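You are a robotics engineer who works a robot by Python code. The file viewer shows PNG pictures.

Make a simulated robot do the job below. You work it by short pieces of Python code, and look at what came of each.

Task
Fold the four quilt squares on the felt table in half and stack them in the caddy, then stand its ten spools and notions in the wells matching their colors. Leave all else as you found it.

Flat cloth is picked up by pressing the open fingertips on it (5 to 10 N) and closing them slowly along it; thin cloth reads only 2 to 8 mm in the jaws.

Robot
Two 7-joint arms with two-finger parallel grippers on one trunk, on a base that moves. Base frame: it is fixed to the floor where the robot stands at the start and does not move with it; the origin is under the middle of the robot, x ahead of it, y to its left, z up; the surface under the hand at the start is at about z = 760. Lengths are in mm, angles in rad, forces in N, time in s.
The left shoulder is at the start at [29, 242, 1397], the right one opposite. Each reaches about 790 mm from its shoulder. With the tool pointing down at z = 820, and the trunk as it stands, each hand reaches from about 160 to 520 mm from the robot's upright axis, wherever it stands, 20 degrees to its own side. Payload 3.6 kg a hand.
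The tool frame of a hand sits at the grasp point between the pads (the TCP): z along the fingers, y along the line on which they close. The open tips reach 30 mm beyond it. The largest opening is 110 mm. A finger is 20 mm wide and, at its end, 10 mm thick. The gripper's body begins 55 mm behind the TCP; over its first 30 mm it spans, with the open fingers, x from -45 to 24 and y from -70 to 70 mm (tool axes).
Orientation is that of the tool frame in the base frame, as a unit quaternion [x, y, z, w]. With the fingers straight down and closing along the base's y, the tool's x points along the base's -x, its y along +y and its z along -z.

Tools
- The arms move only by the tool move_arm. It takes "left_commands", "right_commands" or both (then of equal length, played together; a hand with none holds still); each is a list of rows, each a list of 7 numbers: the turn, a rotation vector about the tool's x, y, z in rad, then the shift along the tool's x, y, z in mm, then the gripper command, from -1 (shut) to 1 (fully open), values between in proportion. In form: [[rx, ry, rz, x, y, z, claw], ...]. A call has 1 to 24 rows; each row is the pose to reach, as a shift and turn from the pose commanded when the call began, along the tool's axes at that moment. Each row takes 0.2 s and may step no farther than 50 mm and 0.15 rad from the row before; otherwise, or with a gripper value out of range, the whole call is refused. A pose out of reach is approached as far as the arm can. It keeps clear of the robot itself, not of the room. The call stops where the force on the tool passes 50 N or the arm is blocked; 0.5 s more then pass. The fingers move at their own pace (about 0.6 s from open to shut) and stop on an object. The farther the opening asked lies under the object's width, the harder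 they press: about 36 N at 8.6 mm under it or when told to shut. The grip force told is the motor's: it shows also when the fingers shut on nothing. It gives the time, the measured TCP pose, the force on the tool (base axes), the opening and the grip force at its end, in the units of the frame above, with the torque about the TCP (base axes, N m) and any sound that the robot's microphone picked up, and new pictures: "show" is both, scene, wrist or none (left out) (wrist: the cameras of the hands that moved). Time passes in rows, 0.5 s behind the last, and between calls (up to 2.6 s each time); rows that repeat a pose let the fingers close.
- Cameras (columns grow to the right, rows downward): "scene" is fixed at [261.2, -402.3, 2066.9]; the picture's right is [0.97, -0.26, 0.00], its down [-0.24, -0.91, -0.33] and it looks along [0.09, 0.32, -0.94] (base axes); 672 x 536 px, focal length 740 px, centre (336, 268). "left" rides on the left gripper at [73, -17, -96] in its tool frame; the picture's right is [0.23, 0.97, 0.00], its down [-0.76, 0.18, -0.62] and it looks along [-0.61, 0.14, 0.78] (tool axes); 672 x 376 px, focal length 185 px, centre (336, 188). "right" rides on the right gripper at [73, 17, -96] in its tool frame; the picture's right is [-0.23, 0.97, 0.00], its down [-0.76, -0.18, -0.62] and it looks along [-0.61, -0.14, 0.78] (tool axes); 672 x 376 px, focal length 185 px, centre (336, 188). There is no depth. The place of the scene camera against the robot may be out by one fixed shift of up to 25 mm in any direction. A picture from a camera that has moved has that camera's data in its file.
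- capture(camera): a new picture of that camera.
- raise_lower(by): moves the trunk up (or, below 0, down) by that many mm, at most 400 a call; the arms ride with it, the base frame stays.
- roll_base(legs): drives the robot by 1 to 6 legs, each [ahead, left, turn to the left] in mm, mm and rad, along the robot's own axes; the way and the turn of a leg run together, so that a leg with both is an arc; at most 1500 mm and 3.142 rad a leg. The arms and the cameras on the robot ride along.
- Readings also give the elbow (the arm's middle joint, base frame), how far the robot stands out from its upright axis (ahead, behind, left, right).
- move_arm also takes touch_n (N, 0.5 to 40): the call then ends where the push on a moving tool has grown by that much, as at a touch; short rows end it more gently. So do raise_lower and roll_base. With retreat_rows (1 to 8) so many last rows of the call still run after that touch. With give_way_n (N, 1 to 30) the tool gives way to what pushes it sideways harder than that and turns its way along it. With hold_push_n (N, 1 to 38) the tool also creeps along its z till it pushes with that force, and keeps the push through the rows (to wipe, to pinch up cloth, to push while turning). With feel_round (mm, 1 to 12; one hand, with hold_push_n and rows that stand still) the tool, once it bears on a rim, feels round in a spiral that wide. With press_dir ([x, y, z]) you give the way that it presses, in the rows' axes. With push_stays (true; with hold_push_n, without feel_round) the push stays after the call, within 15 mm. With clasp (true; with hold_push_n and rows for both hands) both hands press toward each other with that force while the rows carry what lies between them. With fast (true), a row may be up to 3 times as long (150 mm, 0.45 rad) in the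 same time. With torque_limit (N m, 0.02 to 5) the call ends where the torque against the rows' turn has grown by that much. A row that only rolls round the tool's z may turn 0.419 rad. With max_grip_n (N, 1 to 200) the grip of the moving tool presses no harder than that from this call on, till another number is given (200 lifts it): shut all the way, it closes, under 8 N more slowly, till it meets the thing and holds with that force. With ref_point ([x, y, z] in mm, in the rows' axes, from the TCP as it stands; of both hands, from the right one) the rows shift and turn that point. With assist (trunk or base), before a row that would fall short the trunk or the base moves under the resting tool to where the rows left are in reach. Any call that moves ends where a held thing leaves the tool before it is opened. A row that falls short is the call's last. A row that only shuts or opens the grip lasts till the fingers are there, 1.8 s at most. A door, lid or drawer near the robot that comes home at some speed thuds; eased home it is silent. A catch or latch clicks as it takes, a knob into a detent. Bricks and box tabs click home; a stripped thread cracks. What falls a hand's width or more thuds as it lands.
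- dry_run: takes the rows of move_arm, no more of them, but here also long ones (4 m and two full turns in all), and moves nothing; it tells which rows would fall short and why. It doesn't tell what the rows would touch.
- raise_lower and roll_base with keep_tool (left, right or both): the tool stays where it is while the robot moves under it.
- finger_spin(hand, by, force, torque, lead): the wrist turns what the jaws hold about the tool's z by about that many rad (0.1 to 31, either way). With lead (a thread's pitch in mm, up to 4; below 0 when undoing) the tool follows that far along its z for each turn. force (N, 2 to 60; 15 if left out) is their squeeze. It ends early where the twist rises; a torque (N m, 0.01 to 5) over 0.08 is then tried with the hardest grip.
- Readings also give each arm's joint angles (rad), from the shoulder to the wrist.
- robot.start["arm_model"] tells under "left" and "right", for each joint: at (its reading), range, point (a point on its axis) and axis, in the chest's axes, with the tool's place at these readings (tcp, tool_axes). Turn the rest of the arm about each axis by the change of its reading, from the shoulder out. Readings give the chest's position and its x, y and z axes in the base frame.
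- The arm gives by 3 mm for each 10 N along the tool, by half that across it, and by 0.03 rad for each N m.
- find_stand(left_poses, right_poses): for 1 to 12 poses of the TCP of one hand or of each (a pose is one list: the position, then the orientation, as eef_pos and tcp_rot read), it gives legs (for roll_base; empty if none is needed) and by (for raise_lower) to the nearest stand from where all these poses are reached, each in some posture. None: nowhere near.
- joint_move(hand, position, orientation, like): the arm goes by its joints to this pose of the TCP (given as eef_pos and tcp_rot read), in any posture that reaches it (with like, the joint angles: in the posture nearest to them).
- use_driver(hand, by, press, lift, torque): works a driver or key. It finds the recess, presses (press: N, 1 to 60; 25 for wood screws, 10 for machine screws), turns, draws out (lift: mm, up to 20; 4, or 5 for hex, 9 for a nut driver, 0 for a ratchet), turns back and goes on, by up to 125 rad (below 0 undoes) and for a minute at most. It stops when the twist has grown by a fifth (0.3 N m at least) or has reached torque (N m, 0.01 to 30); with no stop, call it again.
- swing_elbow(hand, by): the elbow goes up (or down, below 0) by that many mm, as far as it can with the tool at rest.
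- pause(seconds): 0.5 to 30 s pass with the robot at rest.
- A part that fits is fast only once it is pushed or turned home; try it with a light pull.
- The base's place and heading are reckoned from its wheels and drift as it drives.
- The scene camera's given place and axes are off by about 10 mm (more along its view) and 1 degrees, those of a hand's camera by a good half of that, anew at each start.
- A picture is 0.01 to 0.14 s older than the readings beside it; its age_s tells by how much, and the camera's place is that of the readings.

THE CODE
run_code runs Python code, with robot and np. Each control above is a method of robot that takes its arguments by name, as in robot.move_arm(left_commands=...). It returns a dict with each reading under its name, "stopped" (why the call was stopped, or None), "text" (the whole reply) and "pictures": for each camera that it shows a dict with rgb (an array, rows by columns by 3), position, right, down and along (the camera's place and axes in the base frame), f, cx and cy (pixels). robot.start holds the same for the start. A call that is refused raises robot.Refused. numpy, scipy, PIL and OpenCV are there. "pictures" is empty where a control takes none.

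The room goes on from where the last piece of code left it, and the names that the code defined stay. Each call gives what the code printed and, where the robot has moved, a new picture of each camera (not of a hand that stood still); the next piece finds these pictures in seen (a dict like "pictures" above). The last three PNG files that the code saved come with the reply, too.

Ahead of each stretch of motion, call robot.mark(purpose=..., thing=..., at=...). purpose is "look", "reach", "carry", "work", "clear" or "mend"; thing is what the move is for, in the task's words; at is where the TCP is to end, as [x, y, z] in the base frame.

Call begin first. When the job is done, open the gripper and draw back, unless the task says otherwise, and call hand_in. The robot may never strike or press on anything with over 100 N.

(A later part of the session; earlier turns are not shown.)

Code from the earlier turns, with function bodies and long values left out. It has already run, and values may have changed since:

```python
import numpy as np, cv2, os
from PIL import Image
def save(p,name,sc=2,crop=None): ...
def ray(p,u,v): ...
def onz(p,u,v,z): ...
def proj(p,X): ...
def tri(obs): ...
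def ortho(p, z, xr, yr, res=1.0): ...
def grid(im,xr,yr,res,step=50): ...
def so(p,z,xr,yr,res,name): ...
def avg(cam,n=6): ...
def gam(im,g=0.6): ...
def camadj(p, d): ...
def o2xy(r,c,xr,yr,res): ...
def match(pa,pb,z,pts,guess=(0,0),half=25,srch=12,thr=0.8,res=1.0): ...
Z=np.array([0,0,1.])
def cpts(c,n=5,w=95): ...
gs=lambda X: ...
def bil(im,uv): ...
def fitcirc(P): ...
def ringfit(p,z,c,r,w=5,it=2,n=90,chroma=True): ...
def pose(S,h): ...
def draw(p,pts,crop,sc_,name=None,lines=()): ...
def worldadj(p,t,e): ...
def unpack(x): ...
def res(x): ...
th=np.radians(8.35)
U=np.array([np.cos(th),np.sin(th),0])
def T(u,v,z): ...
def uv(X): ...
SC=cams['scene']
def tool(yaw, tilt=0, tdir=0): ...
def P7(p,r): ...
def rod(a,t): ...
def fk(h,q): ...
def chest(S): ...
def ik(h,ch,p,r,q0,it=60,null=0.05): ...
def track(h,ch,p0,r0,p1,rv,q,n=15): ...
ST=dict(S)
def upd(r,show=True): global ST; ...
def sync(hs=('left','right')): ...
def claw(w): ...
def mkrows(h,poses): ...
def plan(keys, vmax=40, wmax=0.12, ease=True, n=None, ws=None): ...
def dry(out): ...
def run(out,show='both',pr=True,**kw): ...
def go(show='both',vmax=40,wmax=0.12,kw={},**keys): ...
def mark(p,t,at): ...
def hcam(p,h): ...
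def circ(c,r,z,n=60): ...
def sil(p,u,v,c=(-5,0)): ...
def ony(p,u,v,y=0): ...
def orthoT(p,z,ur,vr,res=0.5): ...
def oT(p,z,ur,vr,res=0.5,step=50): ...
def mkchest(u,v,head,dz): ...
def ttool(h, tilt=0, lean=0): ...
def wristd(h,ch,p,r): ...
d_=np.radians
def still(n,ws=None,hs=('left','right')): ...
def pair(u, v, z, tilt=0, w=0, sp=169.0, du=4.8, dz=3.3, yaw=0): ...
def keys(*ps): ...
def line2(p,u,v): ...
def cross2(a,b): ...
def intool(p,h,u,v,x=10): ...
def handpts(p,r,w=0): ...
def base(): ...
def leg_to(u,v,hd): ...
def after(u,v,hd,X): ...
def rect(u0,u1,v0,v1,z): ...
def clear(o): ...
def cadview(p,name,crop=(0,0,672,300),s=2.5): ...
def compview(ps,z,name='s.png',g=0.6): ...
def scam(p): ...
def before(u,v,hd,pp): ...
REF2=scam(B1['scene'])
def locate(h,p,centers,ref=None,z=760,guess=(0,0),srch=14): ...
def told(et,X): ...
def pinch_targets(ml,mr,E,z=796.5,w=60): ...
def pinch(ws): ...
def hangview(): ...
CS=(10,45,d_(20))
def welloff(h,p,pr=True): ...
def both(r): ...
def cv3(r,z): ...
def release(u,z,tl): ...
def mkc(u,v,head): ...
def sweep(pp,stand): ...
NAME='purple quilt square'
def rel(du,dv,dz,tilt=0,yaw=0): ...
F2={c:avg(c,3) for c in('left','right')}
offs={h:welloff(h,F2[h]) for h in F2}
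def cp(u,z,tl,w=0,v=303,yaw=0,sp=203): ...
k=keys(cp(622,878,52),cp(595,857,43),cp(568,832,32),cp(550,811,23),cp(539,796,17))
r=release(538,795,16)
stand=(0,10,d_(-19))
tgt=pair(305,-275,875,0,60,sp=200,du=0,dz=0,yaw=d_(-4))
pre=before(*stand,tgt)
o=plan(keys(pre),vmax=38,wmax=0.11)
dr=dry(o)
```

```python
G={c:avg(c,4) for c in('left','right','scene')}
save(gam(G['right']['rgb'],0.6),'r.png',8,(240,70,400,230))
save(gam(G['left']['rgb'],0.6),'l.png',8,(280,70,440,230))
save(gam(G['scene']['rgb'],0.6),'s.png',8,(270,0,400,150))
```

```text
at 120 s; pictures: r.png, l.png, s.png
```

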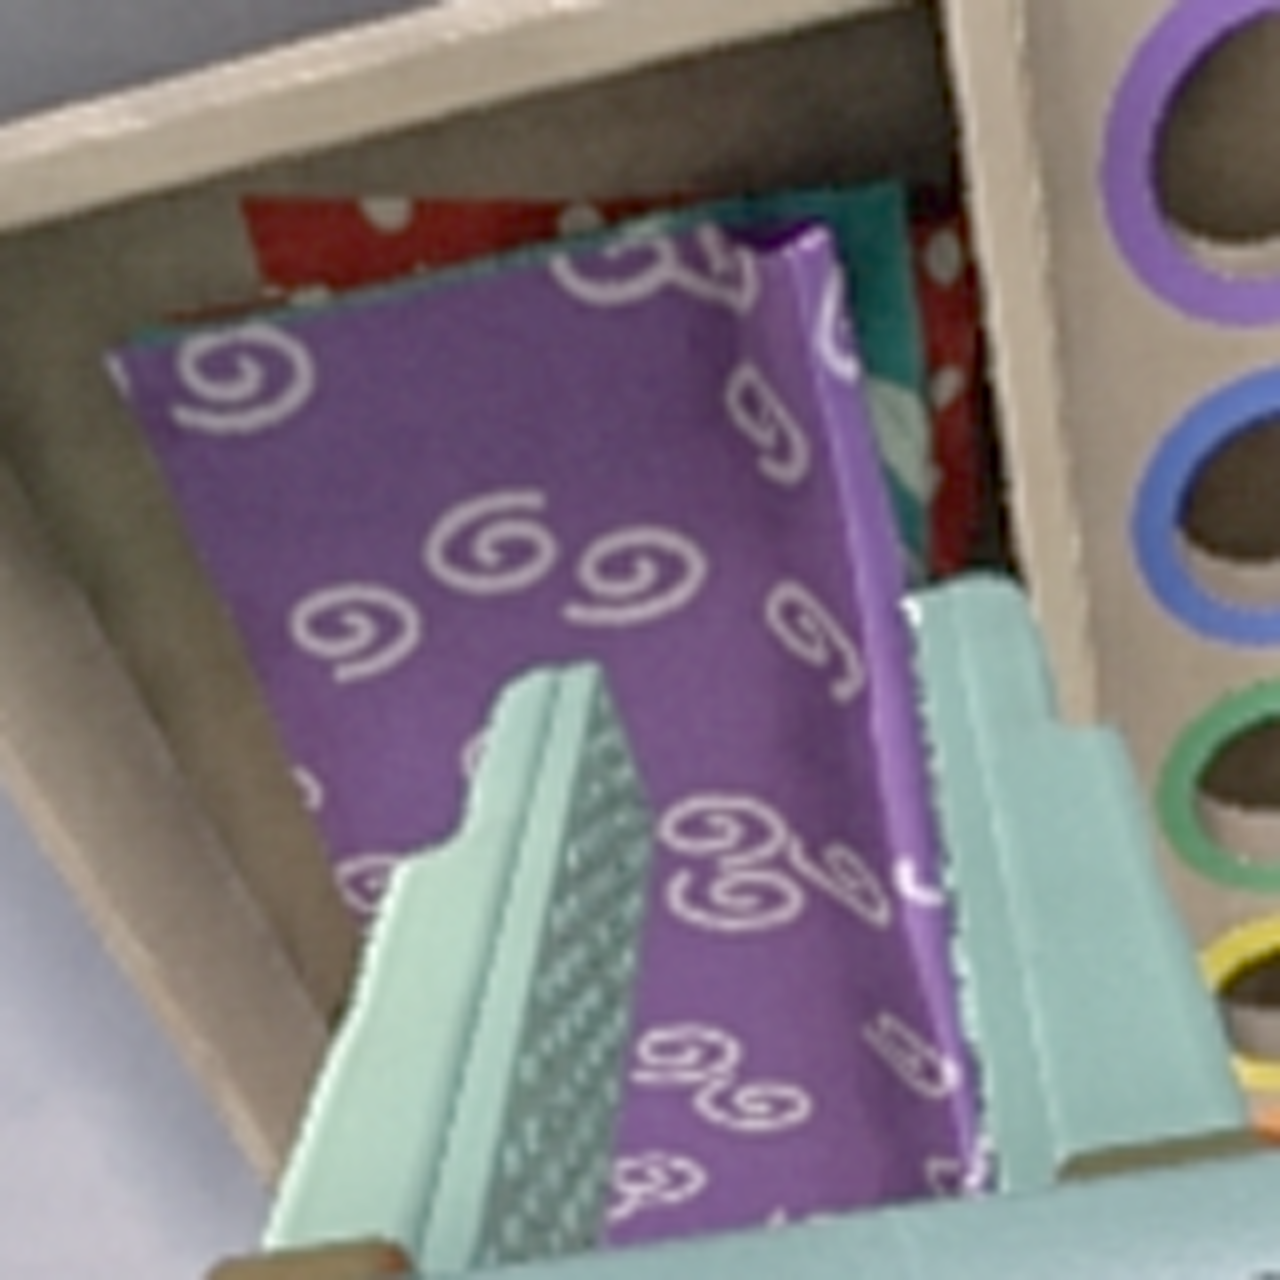

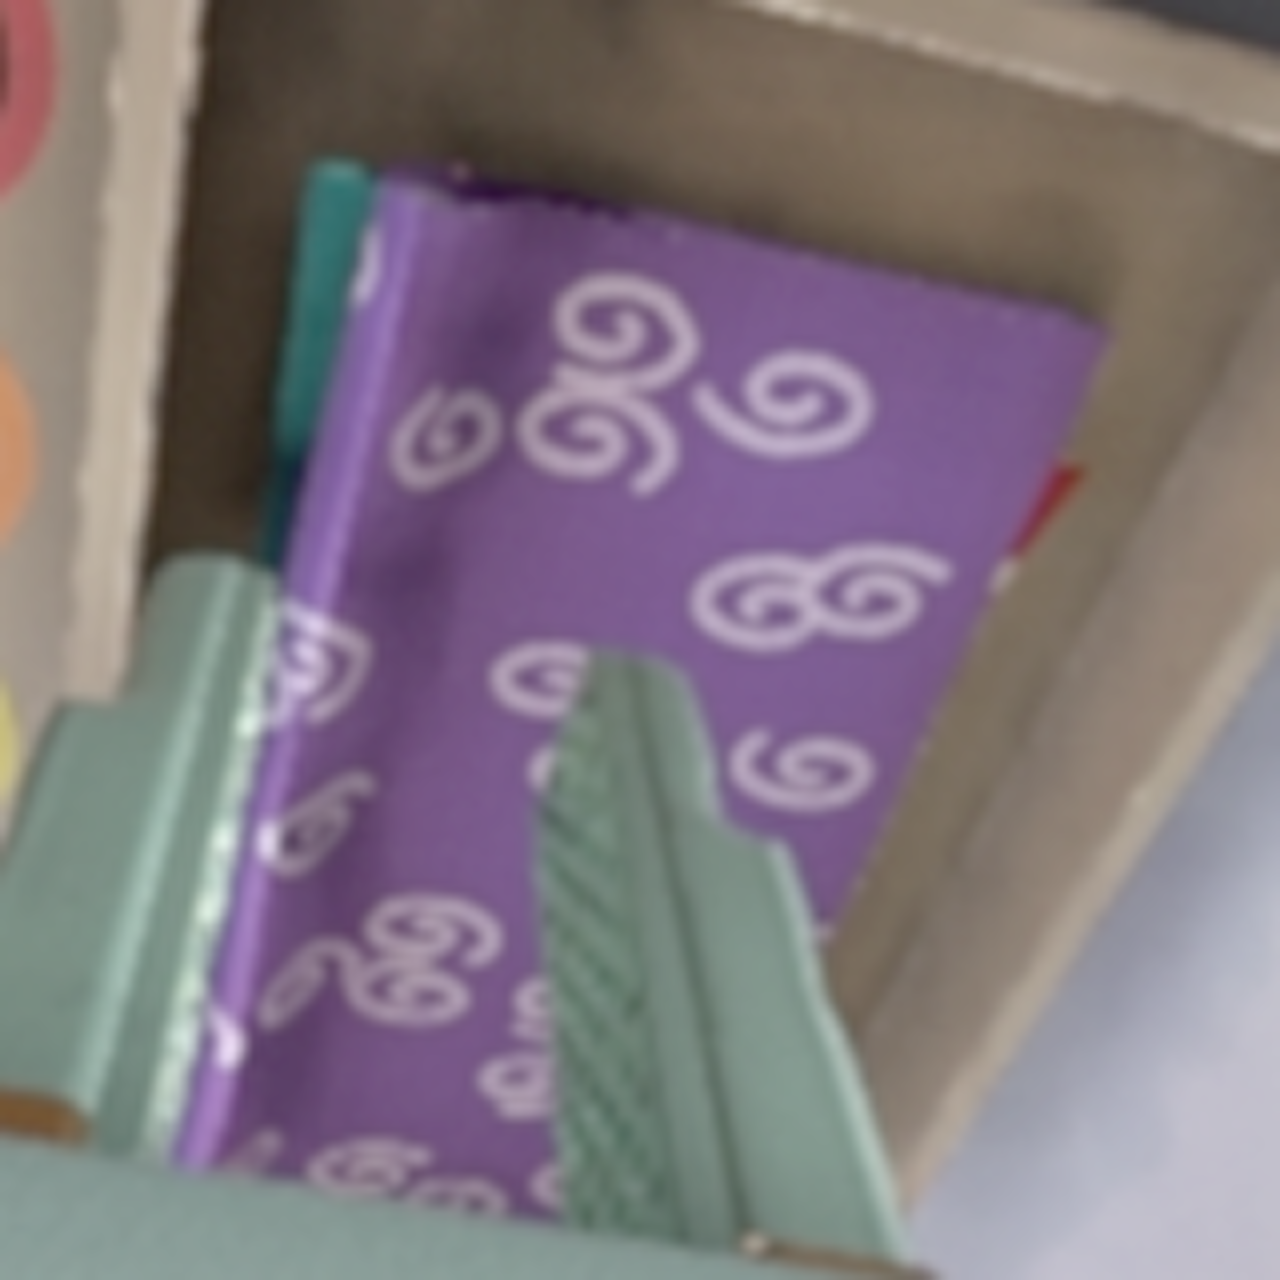

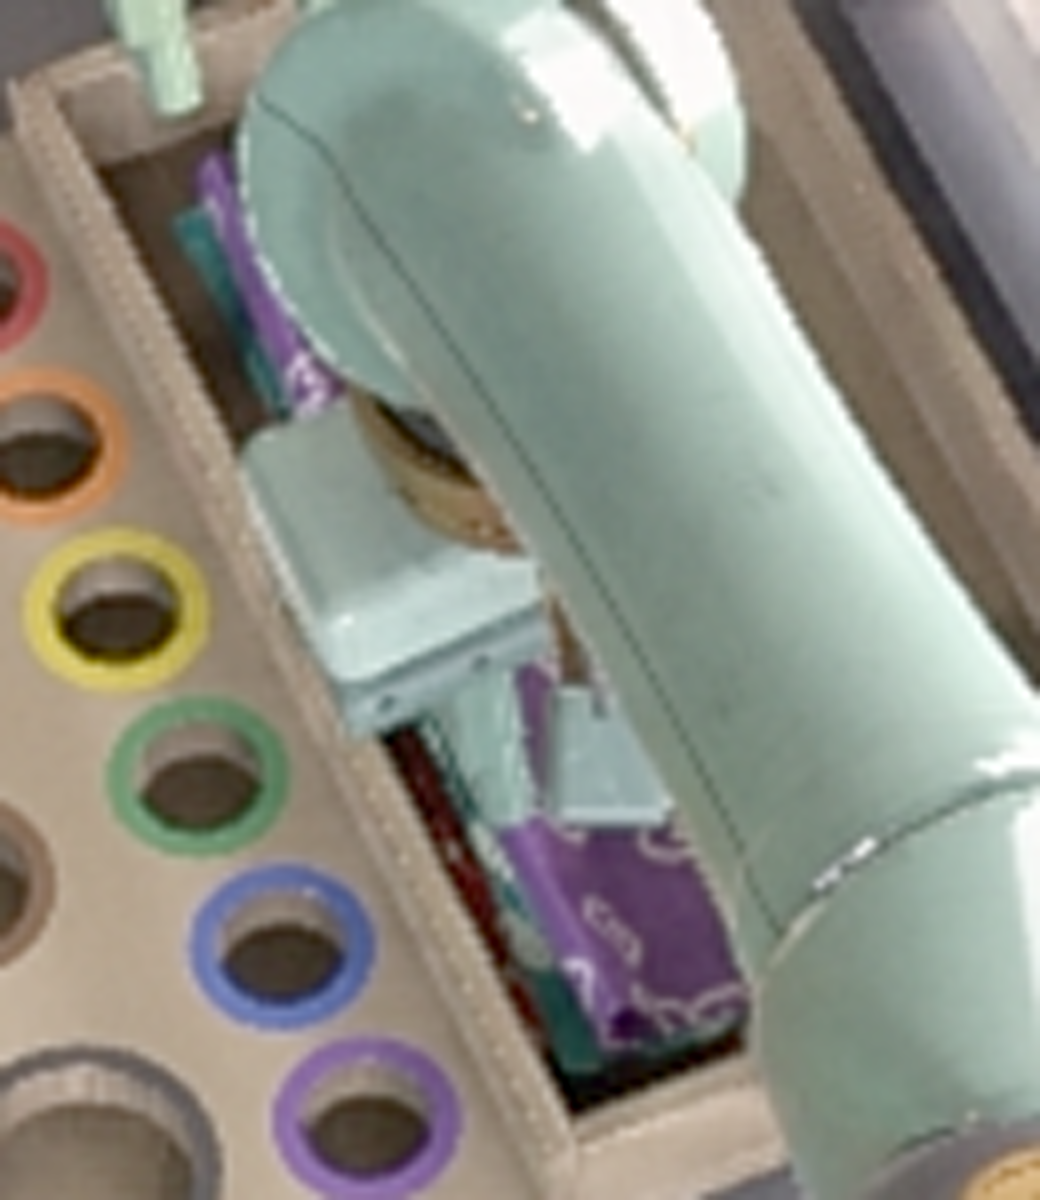

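```python
gl,gr=hcam(G['left'],'left'),hcam(G['right'],'right')
print(uv(tri([(gl,280+405/8,70+185/8),(SC,270+215/8,155/8)])[0]),uv(tri([(gr,240+820/8,70+232/8),(SC,270+610/8,1012/8)])[0]))
print('teal corners',uv(tri([(gl,280+315/8,70+160/8),(SC,270+178/8,215/8)])[0]),uv(tri([(gr,240+903/8,70+182/8),(SC,270+572/8,1072/8)])[0]))
print('mid',uv(tri([(gl,280+220/8,70+1040/8),(gr,240+915/8,70+880/8)])[0]),uv(tri([(gl,280+435/8,70+935/8),(gr,240+730/8,70+900/8)])[0]))
```

```text
[524.75 433.94 798.18] [512.4  172.04 813.54]
teal corners [513.53 431.71 783.75] [503.6  173.62 789.34]
mid [520.08 281.7  796.96] [560.44 296.82 775.62]
at 120 s; pictures: none, as the robot has not moved
```

```python
c2=lambda u,z,tl,w: cp(u,z,tl,w=w,sp=150)
k=keys(c2(548,835,6,4),c2(550,800,5,4),c2(536,793,3,4),c2(520,789,1,4))
o=plan(k,vmax=14);print(len(o['left']),clear(o));dr=dry(o)
if 'every row' in dr['text']:
    mark('mend',NAME,k['left'][-1][0])
    run(o,show='none')
    k=keys(c2(520,815,1,4),c2(516,878,4,30));o=plan(k,vmax=22);print(clear(o))
    mark('clear',NAME,k['left'][-1][0])
    r=run(o);cv3(r,783)
```

```text
12 (26, 7)
every row is in reach
t 122.5 stopped: None | base [-3.0, 44.0, 0.499] chest [51.8, 74.7, 1172.8] pitch 0.161
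  left uvz [521.67 378.35 820.7 ] F [0.2, -0.3, -0.1] w 3.7 0.1 elb [ 242.88  456.57 1056.2 ] q [ 1.33  0.29 -1.36  1.03  1.72 -1.73 -0.67]
  right uvz [518.46 226.31 817.8 ] F [0.0, 0.0, 0.2] w 4.4 0.1 elb [ 442.31  -44.61 1078.1 ] q [ 1.44  0.07 -1.66  1.09  1.82 -1.61  0.32]
   ["left joints allow a turn about the tool's z of: [2.269, -3.665]", "right joints allow a turn about the tool's z of: [2.793, -3.316]"] [660.0, 300.0, 380.0, 300.0]
(45, 10)
t 124.2 stopped: None | base [-3.0, 44.0, 0.499] chest [51.2, 74.9, 1173.4] pitch 0.161
  left uvz [515.68 378.12 910.2 ] F [0.0, 0.0, -0.3] w 30.6 0.1 elb [ 234.5   489.03 1096.  ] q [ 1.46  0.4  -1.34  1.28  1.86 -1.89 -0.47]
  right uvz [512.63 227.87 906.6 ] F [0.1, 0.0, 0.1] w 30.6 0.0 elb [ 457.76  -55.06 1135.  ] q [ 1.63  0.12 -1.66  1.29  1.97 -1.75  0.5 ]
   ["left joints allow a turn about the tool's z of: [2.618, -4.014]", "right joints allow a turn about the tool's z of: [2.967, -3.665]"] [650.0, 300.0, 410.0, 310.0]
at 124 s; pictures: scene, right, left, s.png
```

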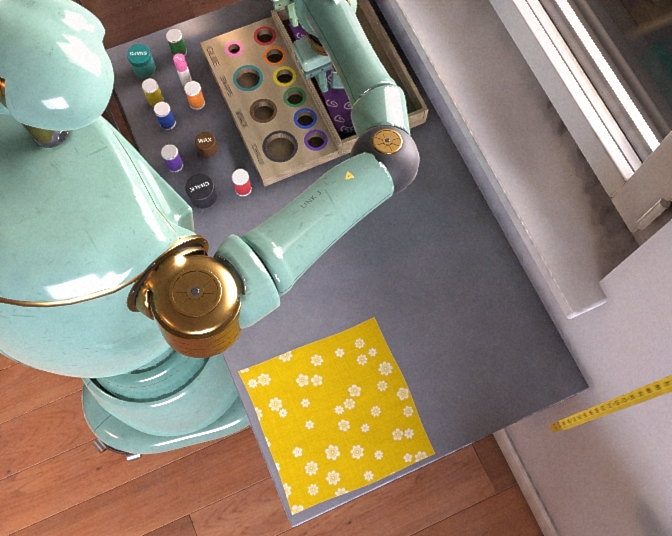

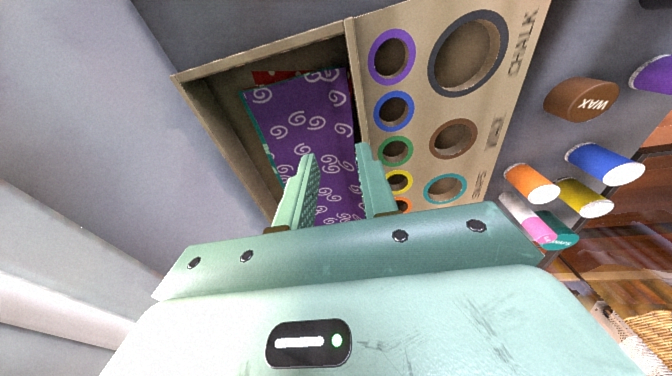

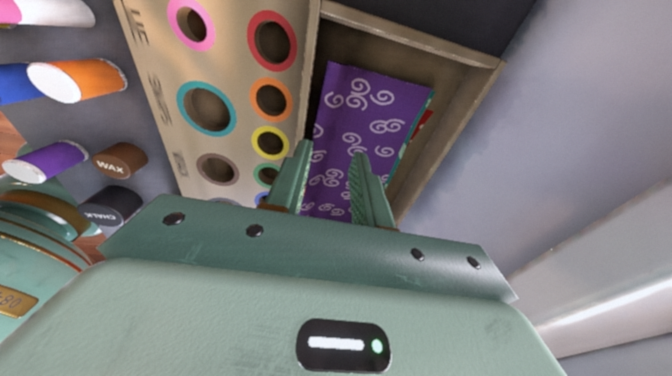

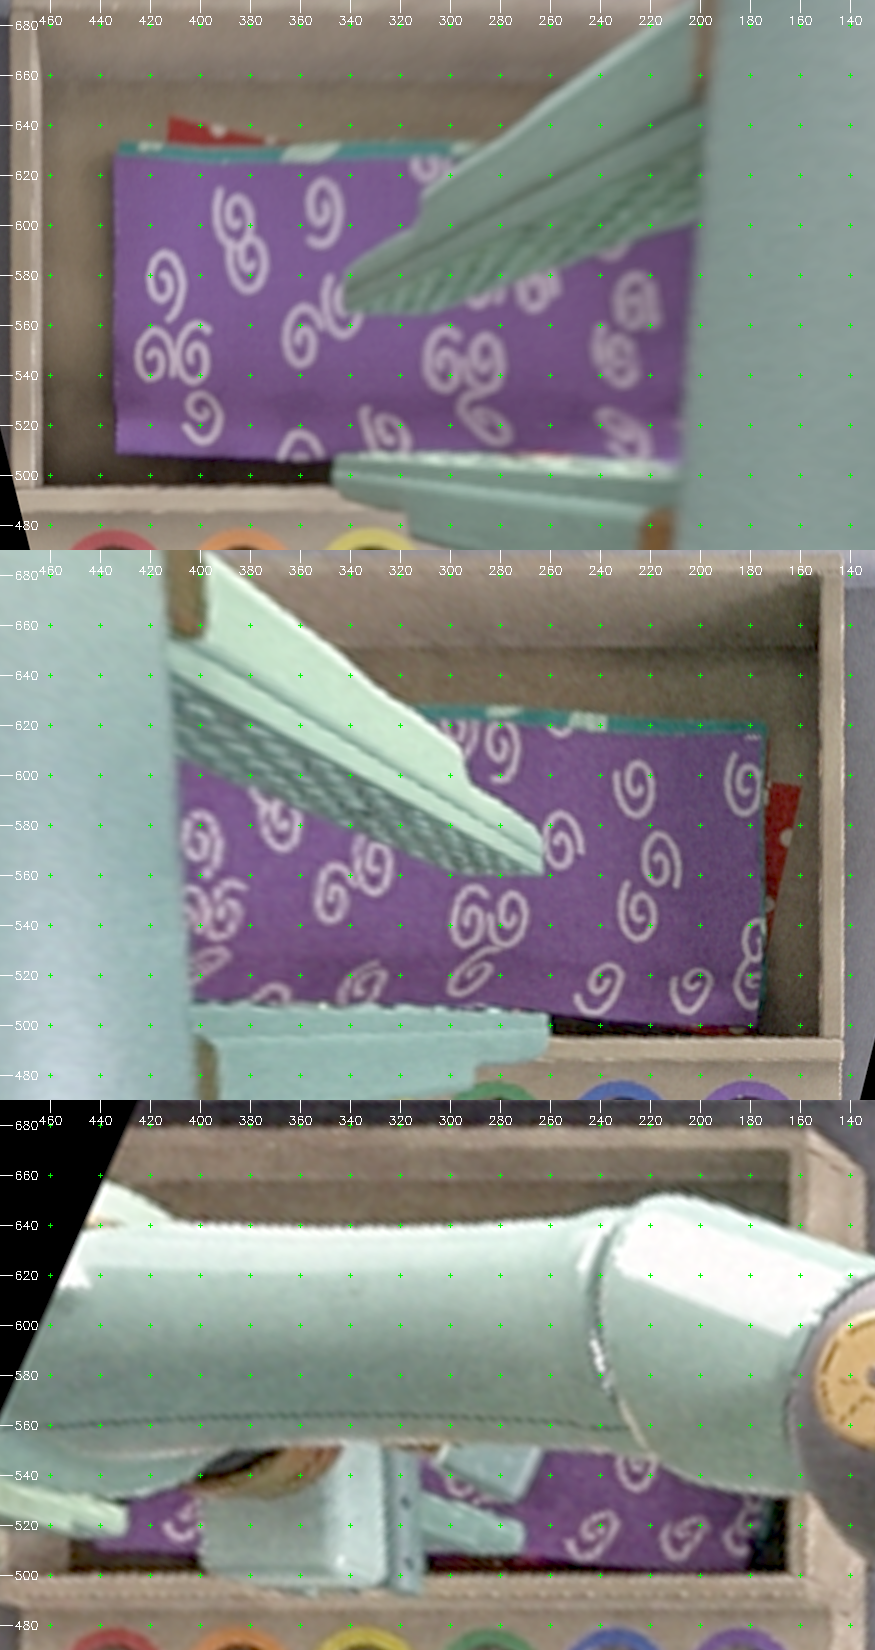

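```python
NAME='yellow quilt square'
pre=before(*stand,tgt);o=plan(keys(pre),vmax=38,wmax=0.11);print(len(o['left']),clear(o),sweep(pre,stand));dr=dry(o)
if 'every row' in dr['text']:
    mark('reach',NAME,tgt['left'][0])
    run(o,show='none')
    upd(robot.roll_base(legs=[leg_to(*stand)]));sync();print(uv(base()[0]),np.degrees(base()[1]-th))
    D1={c:avg(c,3) for c in('left','right')}
    E={h:locate(h,D1[h],[(285,-288)],ref=REF2) for h in D1}
```

```text
12 (55, 65) 568
every row is in reach
t 127.6 stopped: None | base [-3.0, 44.0, 0.499] chest [51.3, 74.5, 1173.4] pitch 0.161
  left uvz [362.26  97.93 905.9 ] F [0.0, -0.1, 0.0] w 59.5 0.1 elb [ 296.03  378.02 1125.  ] q [ 1.59 -0.   -1.69  1.78  1.97 -1.8   1.05]
  right uvz [478.7  -65.92 904.9 ] F [-0.1, 0.0, 0.2] w 59.2 0.0 elb [ 409.5  -343.21 1136.  ] q [ 1.53  1.09 -1.6   2.15  1.93 -1.75 -0.22]
   ["left joints allow a turn about the tool's z of: [4.538, -2.618]", "right joints allow a turn about the tool's z of: [3.316, -2.793]"] [470.0, 300.0, 300.0, 570.0]
t 130.0 stopped: None | base [2.0, 12.2, -0.179] chest [58.7, 2.0, 1173.2] pitch 0.161
  left uvz [ 312.68 -169.61  905.8 ] F [-0.1, -0.1, -0.2] w 59.5 0.1 elb [ 436.69   90.64 1125.2 ] q [ 1.59 -0.   -1.69  1.78  1.97 -1.8   1.05]
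  right uvz [ 300.87 -369.91  905.  ] F [0.1, -0.3, 0.1] w 59.2 0.0 elb [  73.86 -543.49 1136.  ] q [ 1.53  1.09 -1.6   2.15  1.93 -1.75 -0.21]
   [] [460.0, 290.0, 300.0, 570.0]
[ 3.75 11.78] -18.605944532841736
left 20 true-told [-1.37 -3.89 -0.35] rot mrad [-0.87  1.06 -2.07] med res 0.09
right 34 true-told [ 2.37 -0.31  3.19] rot mrad [ -2.63 -12.07  -3.26] med res 0.06
at 130 s; pictures: scene, right, left
```

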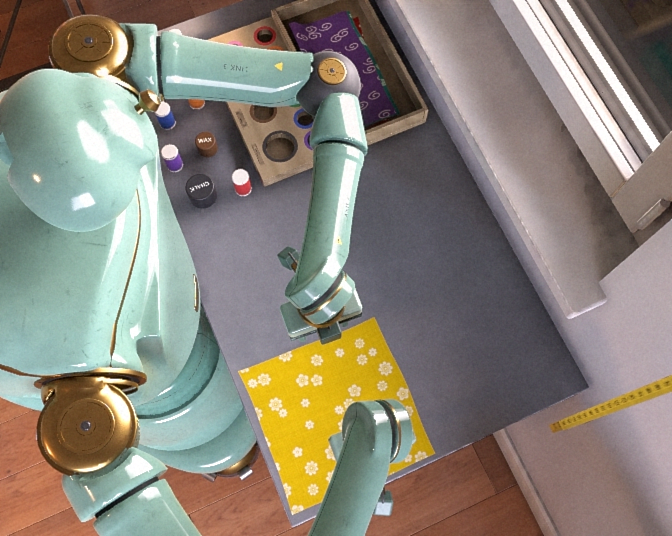

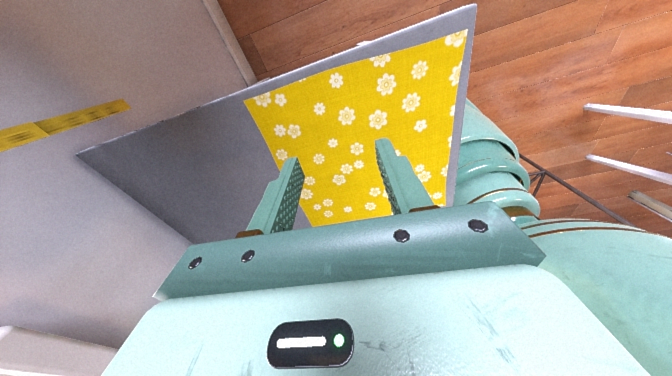

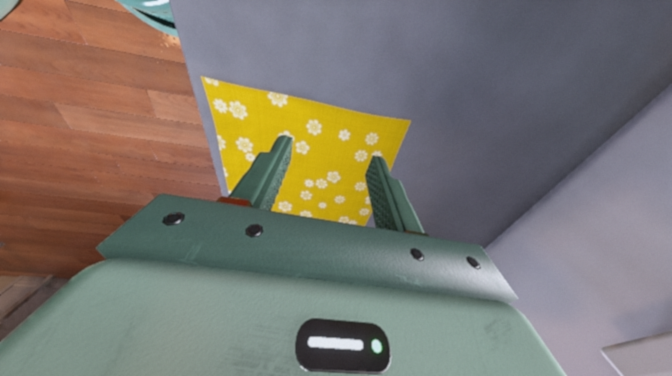

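```python
tg=pinch_targets((289.3,-190),(283,-390),E)
mid={h:(tg[h][0]+Z*25,tg[h][1],60) for h in tg}
o=plan(keys(mid,tg),vmax=26);print(len(o['left']));dr=dry(o)
if 'every row' in dr['text']:
    mark('reach',NAME,tg['left'][0]-Z*5)
    run(o,show='none')
    mark('work',NAME,tg['left'][0]-Z*5)
    r=pinch([60]*5+[53,46,39,32,25,18,12,0,0,0])
```

```text
7
every row is in reach
t 132.5 stopped: None | base [2.0, 12.3, -0.179] chest [58.7, 2.4, 1173.2] pitch 0.161
  left uvz [ 290.94 -186.93  796.4 ] F [0.2, 0.2, -0.1] w 59.5 0.0 elb [ 403.87   72.22 1051.  ] q [ 1.36 -0.1  -1.81  1.58  1.69 -1.66  0.98]
  right uvz [ 280.5  -389.56  793.2 ] F [0.1, -0.1, 0.4] w 59.2 0.0 elb [  58.34 -538.38 1090.  ] q [ 1.25  1.09 -1.64  2.02  1.57 -1.48 -0.43]
   ["left joints allow a turn about the tool's z of: [4.014, -2.094]", "right joints allow a turn about the tool's z of: [3.316, -2.443]"] [450.0, 290.0, 300.0, 570.0]
t 141.9 stopped: None | base [2.0, 12.3, -0.179] chest [58.0, 2.9, 1173.5] pitch 0.160
  left uvz [ 289.96 -186.69  792.1 ] F [0.2, -1.1, 8.0] w 3.1 6.3 elb [ 402.88   72.36 1048.  ] q [ 1.35 -0.1  -1.82  1.57  1.67 -1.65  0.97]
  right uvz [ 280.26 -389.12  789.8 ] F [-0.8, -0.7, 6.5] w 3.4 4.5 elb [  58.48 -538.1  1088.  ] q [ 1.24  1.09 -1.63  2.01  1.55 -1.47 -0.43]
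   ["left joints allow a turn about the tool's z of: [3.84, -2.094]", "right joints allow a turn about the tool's z of: [3.316, -2.443]"] [450.0, 290.0, 300.0, 570.0]
left torque [-0.02  0.07  0.03]
right torque [0.01 0.06 0.01]
at 142 s; pictures: scene, right, left, l.png
```

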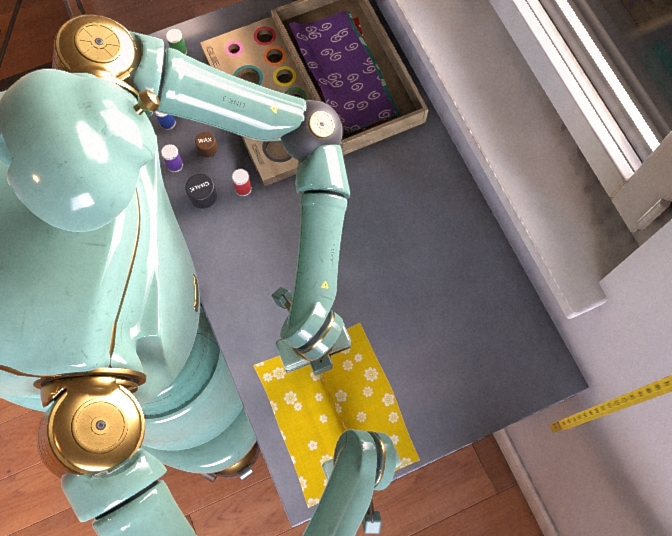

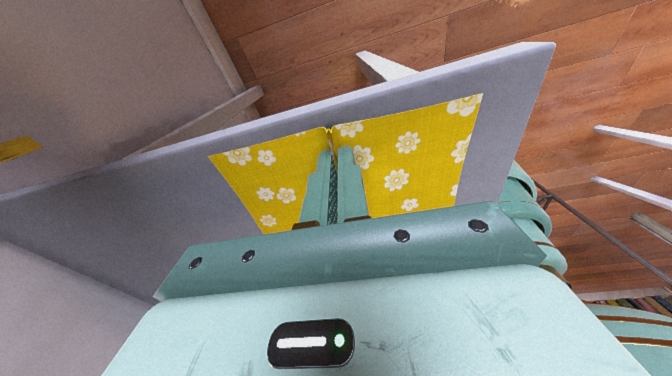

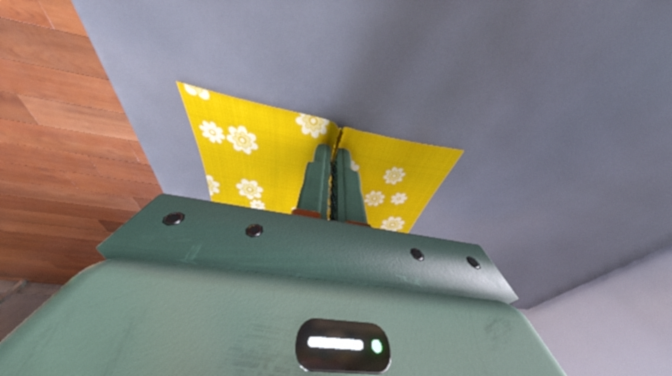

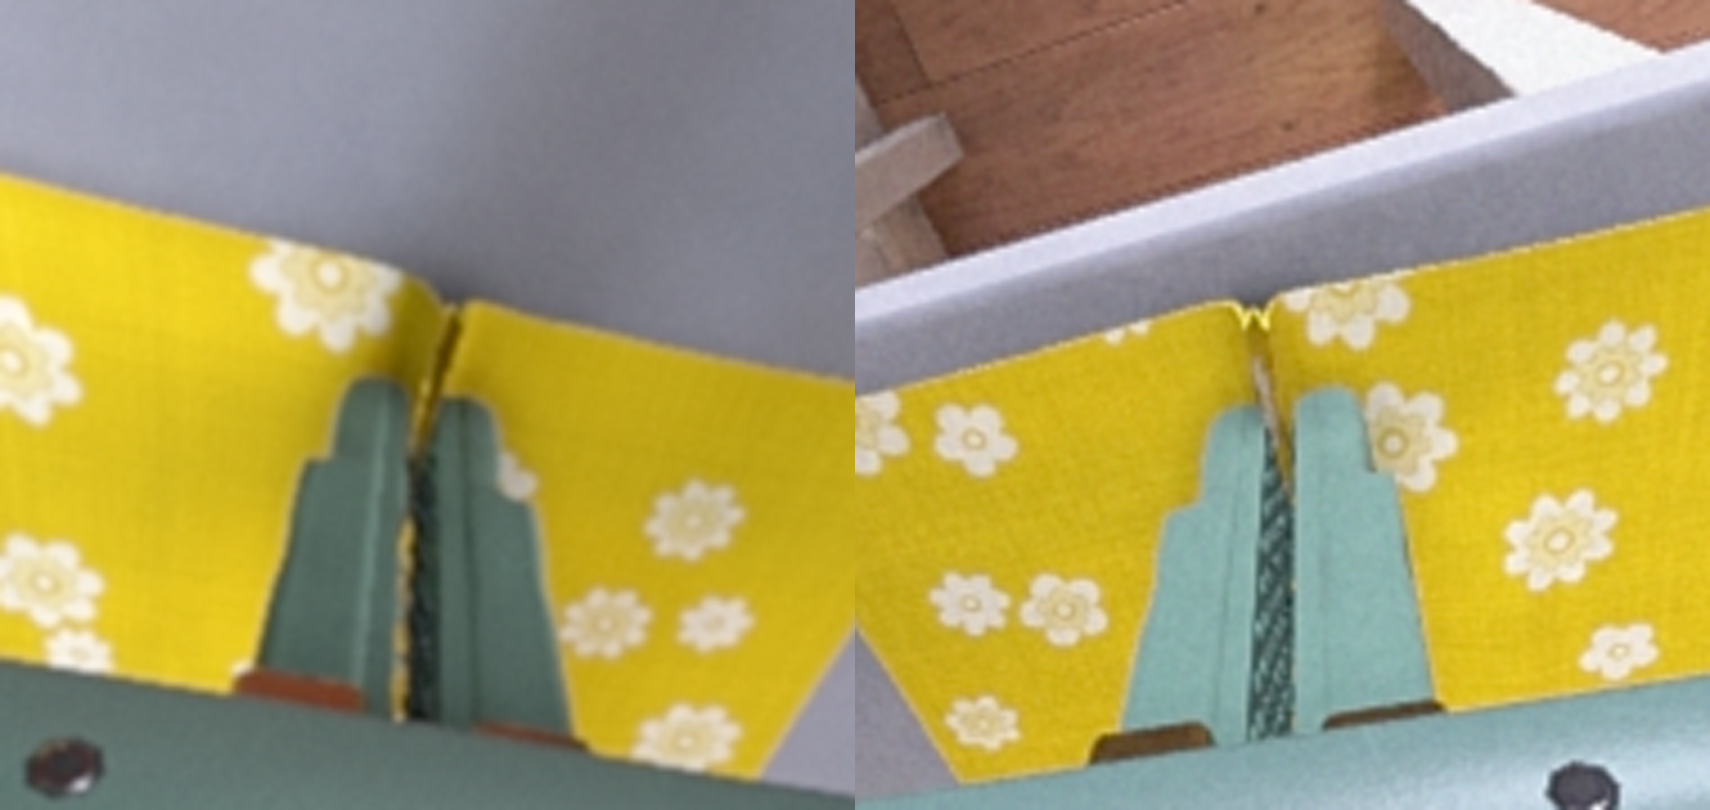

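```python
mark('mend',NAME,ST['left_eef_pos'])
r=run(still(3,[20,40,59]),show='none',hold_push_n=6)
up={h:(tg[h][0]+Z*2,tg[h][1],59) for h in tg};up2={h:(tg[h][0]+Z*1,tg[h][1],46) for h in tg}
r=run({h:[up[h],up[h],up2[h]] for h in up})
Image.fromarray(np.hstack([oT(hcam(r['pictures'][h],h),760,(140,440),(-440,-140),0.5,20) for h in('left','right')]+[oT(scam(r['pictures']['scene']),760,(140,440),(-440,-140),0.5,20)])).save('s.png')
Image.fromarray(np.hstack([cv2.resize(gam(r['pictures'][h]['rgb'],1.1)[60:240,240:430],None,fx=4.5,fy=4.5,interpolation=cv2.INTER_CUBIC) for h in('left','right')])).save('l.png')
```

```text
t 143.3 stopped: None | base [2.0, 12.3, -0.179] chest [58.3, 3.1, 1173.4] pitch 0.160
  left uvz [ 291.07 -186.75  792.1 ] F [1.9, 1.7, 6.5] w 58.1 0.1 elb [ 402.61   71.19 1048.9 ] q [ 1.35 -0.1  -1.82  1.57  1.68 -1.65  0.97]
  right uvz [ 280.28 -389.03  789.8 ] F [-1.1, -0.6, 6.1] w 58.5 0.0 elb [  58.48 -538.1  1088.  ] q [ 1.24  1.09 -1.63  2.01  1.56 -1.46 -0.43]
   ["left joints allow a turn about the tool's z of: [3.84, -2.094]", "right joints allow a turn about the tool's z of: [3.316, -2.443]"] [450.0, 290.0, 300.0, 570.0]
t 144.5 stopped: None | base [2.0, 12.3, -0.179] chest [58.9, 2.5, 1173.2] pitch 0.161
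  left uvz [ 290.57 -185.97  795.7 ] F [0.0, -0.1, -0.1] w 45.6 0.1 elb [ 403.87   72.22 1050.9 ] q [ 1.36 -0.1  -1.82  1.58  1.69 -1.66  0.99]
  right uvz [ 280.6  -390.29  791.9 ] F [0.1, 0.1, 0.0] w 45.9 0.0 elb [  57.37 -538.04 1089.  ] q [ 1.24  1.09 -1.63  2.02  1.57 -1.47 -0.44]
   ["left joints allow a turn about the tool's z of: [4.014, -2.269]", "right joints allow a turn about the tool's z of: [3.316, -2.443]"] [450.0, 290.0, 300.0, 570.0]
at 145 s; pictures: scene, right, left, s.png, l.png
```

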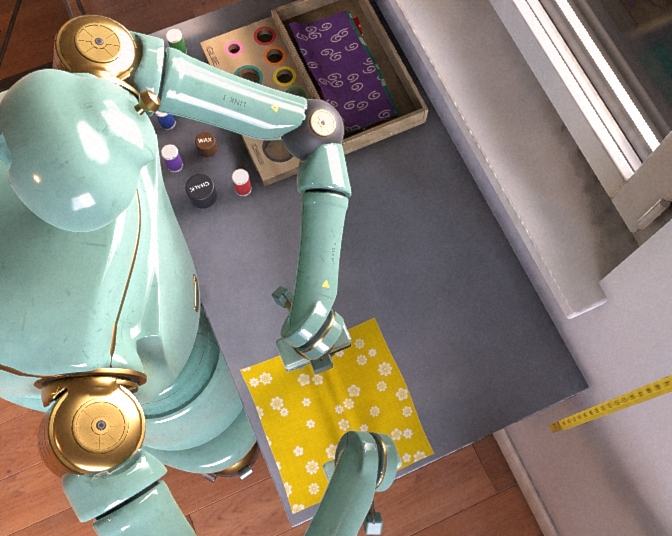

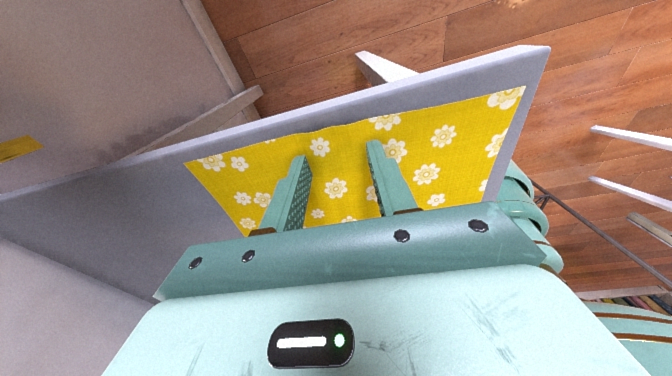

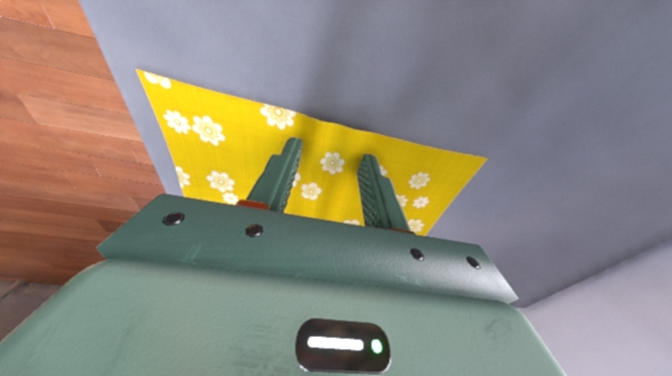

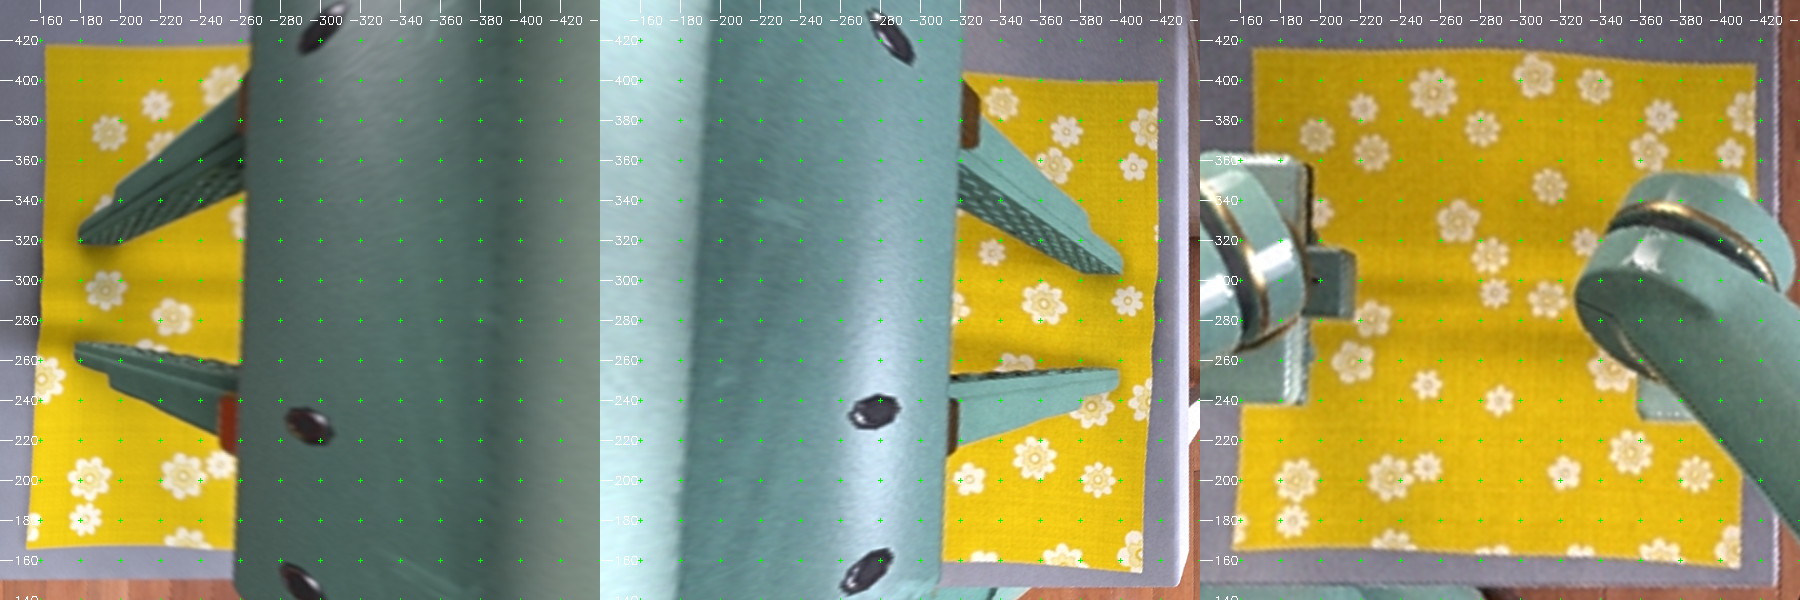

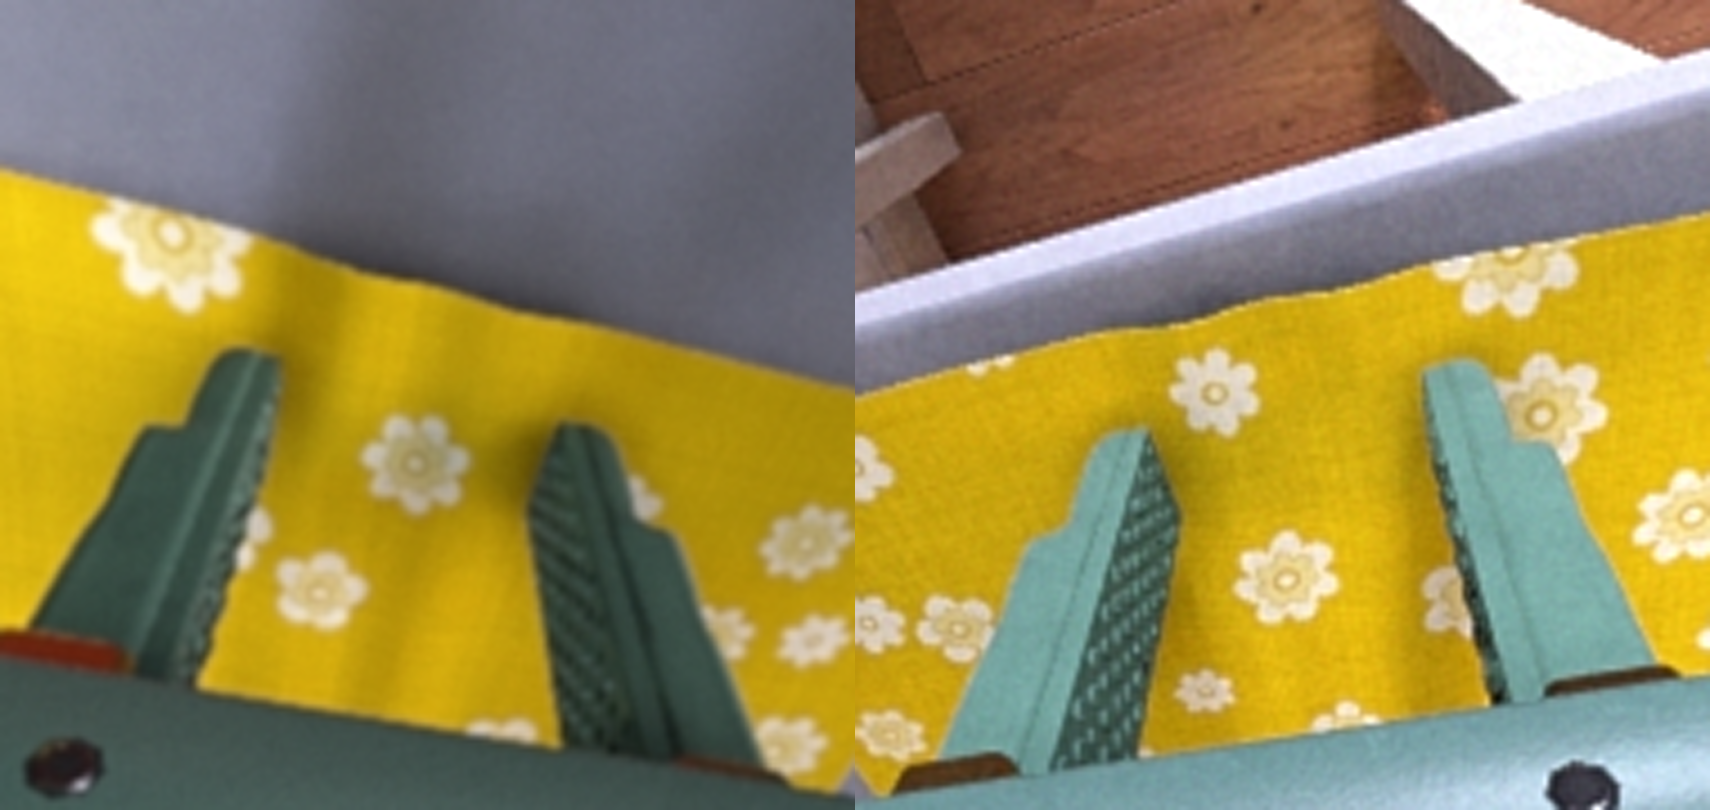

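```python
def near():
    Image.fromarray(np.hstack([cv2.resize(gam(r['pictures'][h]['rgb'],1.1)[90:210,270:400],None,fx=6.5,fy=6.5,interpolation=cv2.INTER_CUBIC) for h in('left','right')])).save('l.png')
hold={h:(tg[h][0]+Z*2+U*(0.8 if h=='left' else 0),tg[h][1],25) for h in tg}
mark('mend',NAME,hold['left'][0]-Z*6)
run({h:[hold[h],hold[h]] for h in hold},show='none',pr=False)
r=run(still(8,[25]*5+[21,17,13]),hold_push_n=7);near()
```

```text
t 147.5 stopped: None | base [2.0, 12.3, -0.179] chest [58.0, 3.0, 1173.4] pitch 0.160
  left uvz [ 290.87 -186.01  792.2 ] F [0.1, 0.0, 8.8] w 12.9 2.5 elb [ 403.8    73.14 1048.  ] q [ 1.35 -0.09 -1.82  1.57  1.67 -1.64  0.97]
  right uvz [ 280.7 -390.3  789.8] F [-0.8, -0.3, 5.9] w 13.6 2.3 elb [  57.42 -537.74 1088.1 ] q [ 1.24  1.09 -1.63  2.01  1.56 -1.47 -0.44]
   ["left joints allow a turn about the tool's z of: [3.84, -2.094]", "right joints allow a turn about the tool's z of: [3.316, -2.443]"] [450.0, 290.0, 300.0, 570.0]
at 148 s; pictures: scene, right, left, l.png
```

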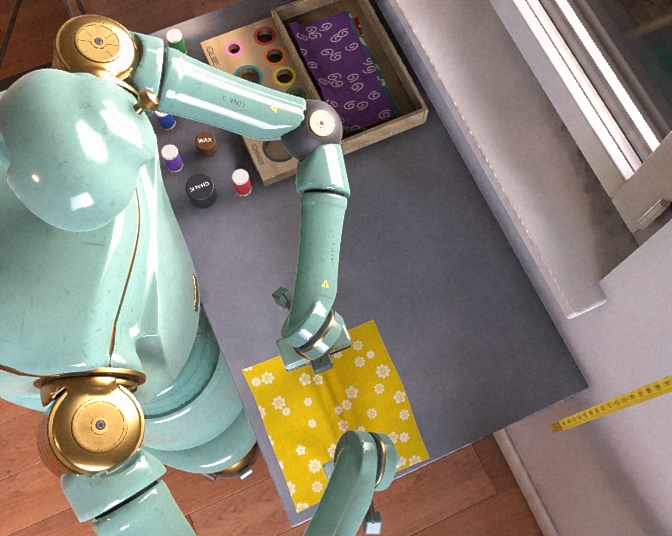

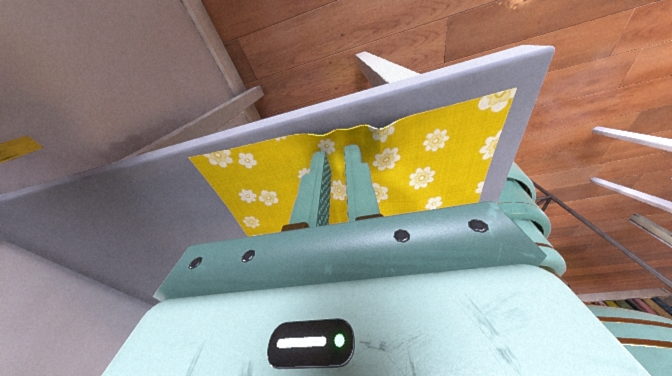

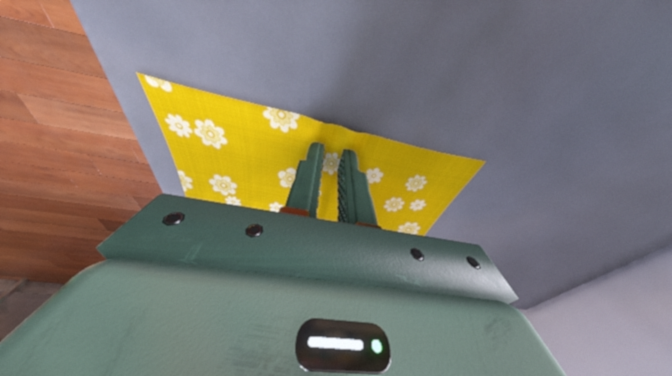

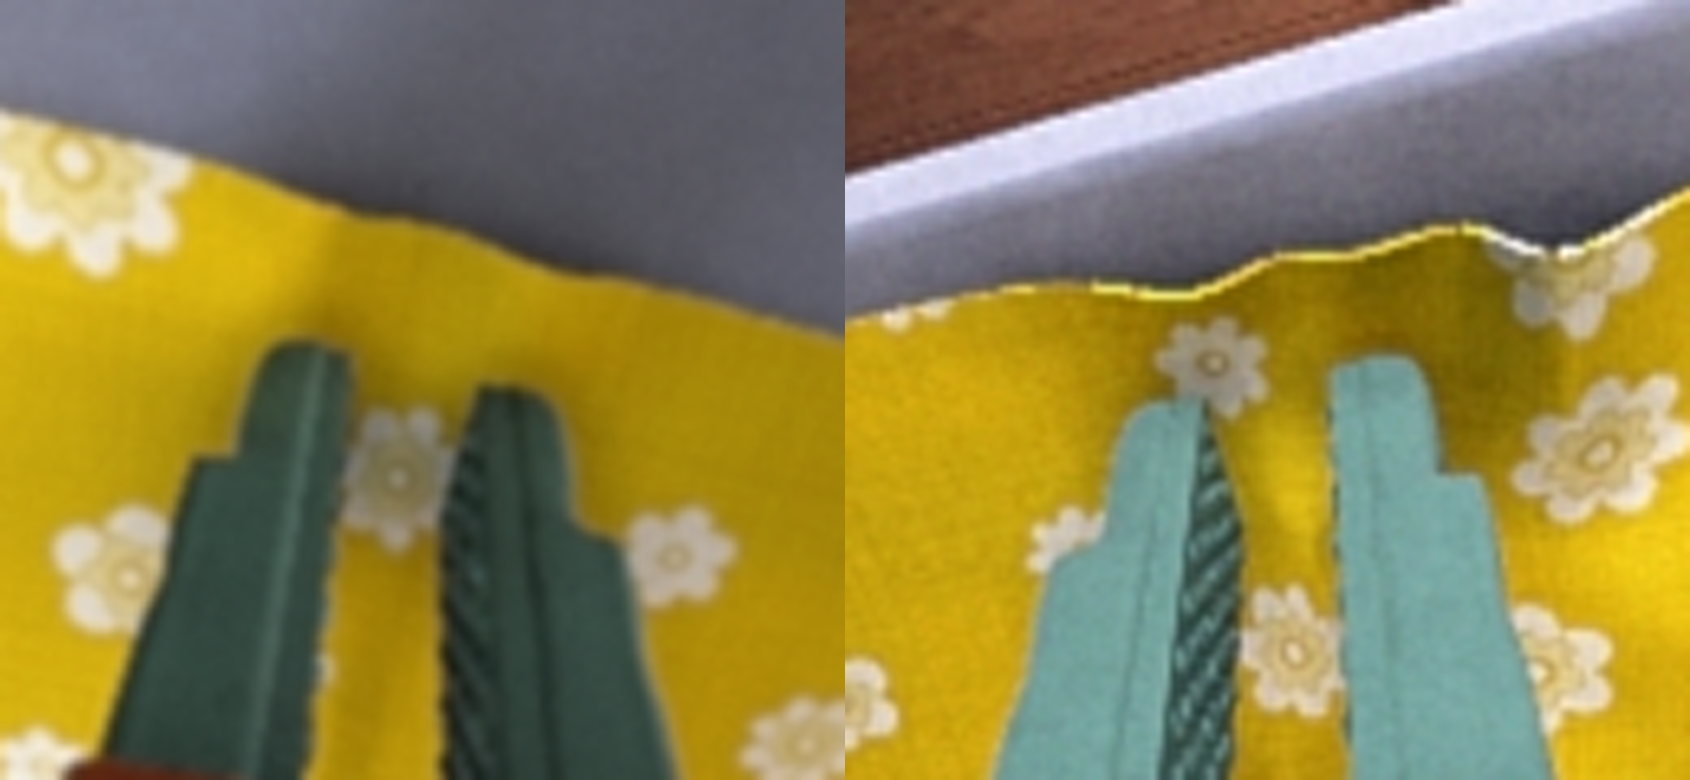

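```python
G={c:avg(c,6) for c in('left','right','scene')}
def enh(im):
    g=im[...,0].astype(float);lo,hi=np.percentile(g[im[...,2]<70],[1,99]) if (im[...,2]<70).any() else (0,255)
    return np.repeat(np.clip((g-lo)/(hi-lo)*220+15,0,255)[...,None],3,2).astype(np.uint8)
ims=[orthoT(f,760,(140,440),(-440,-140),0.5) for f in(hcam(G['left'],'left'),hcam(G['right'],'right'),scam(G['scene']))]
Image.fromarray(np.vstack([np.hstack([grid(i,(140,440),(-440,-140),0.5,20) for i in ims]),np.hstack([grid(enh(i),(140,440),(-440,-140),0.5,20) for i in ims])])).save('s.png')
```

```text
at 148 s; pictures: s.png
```

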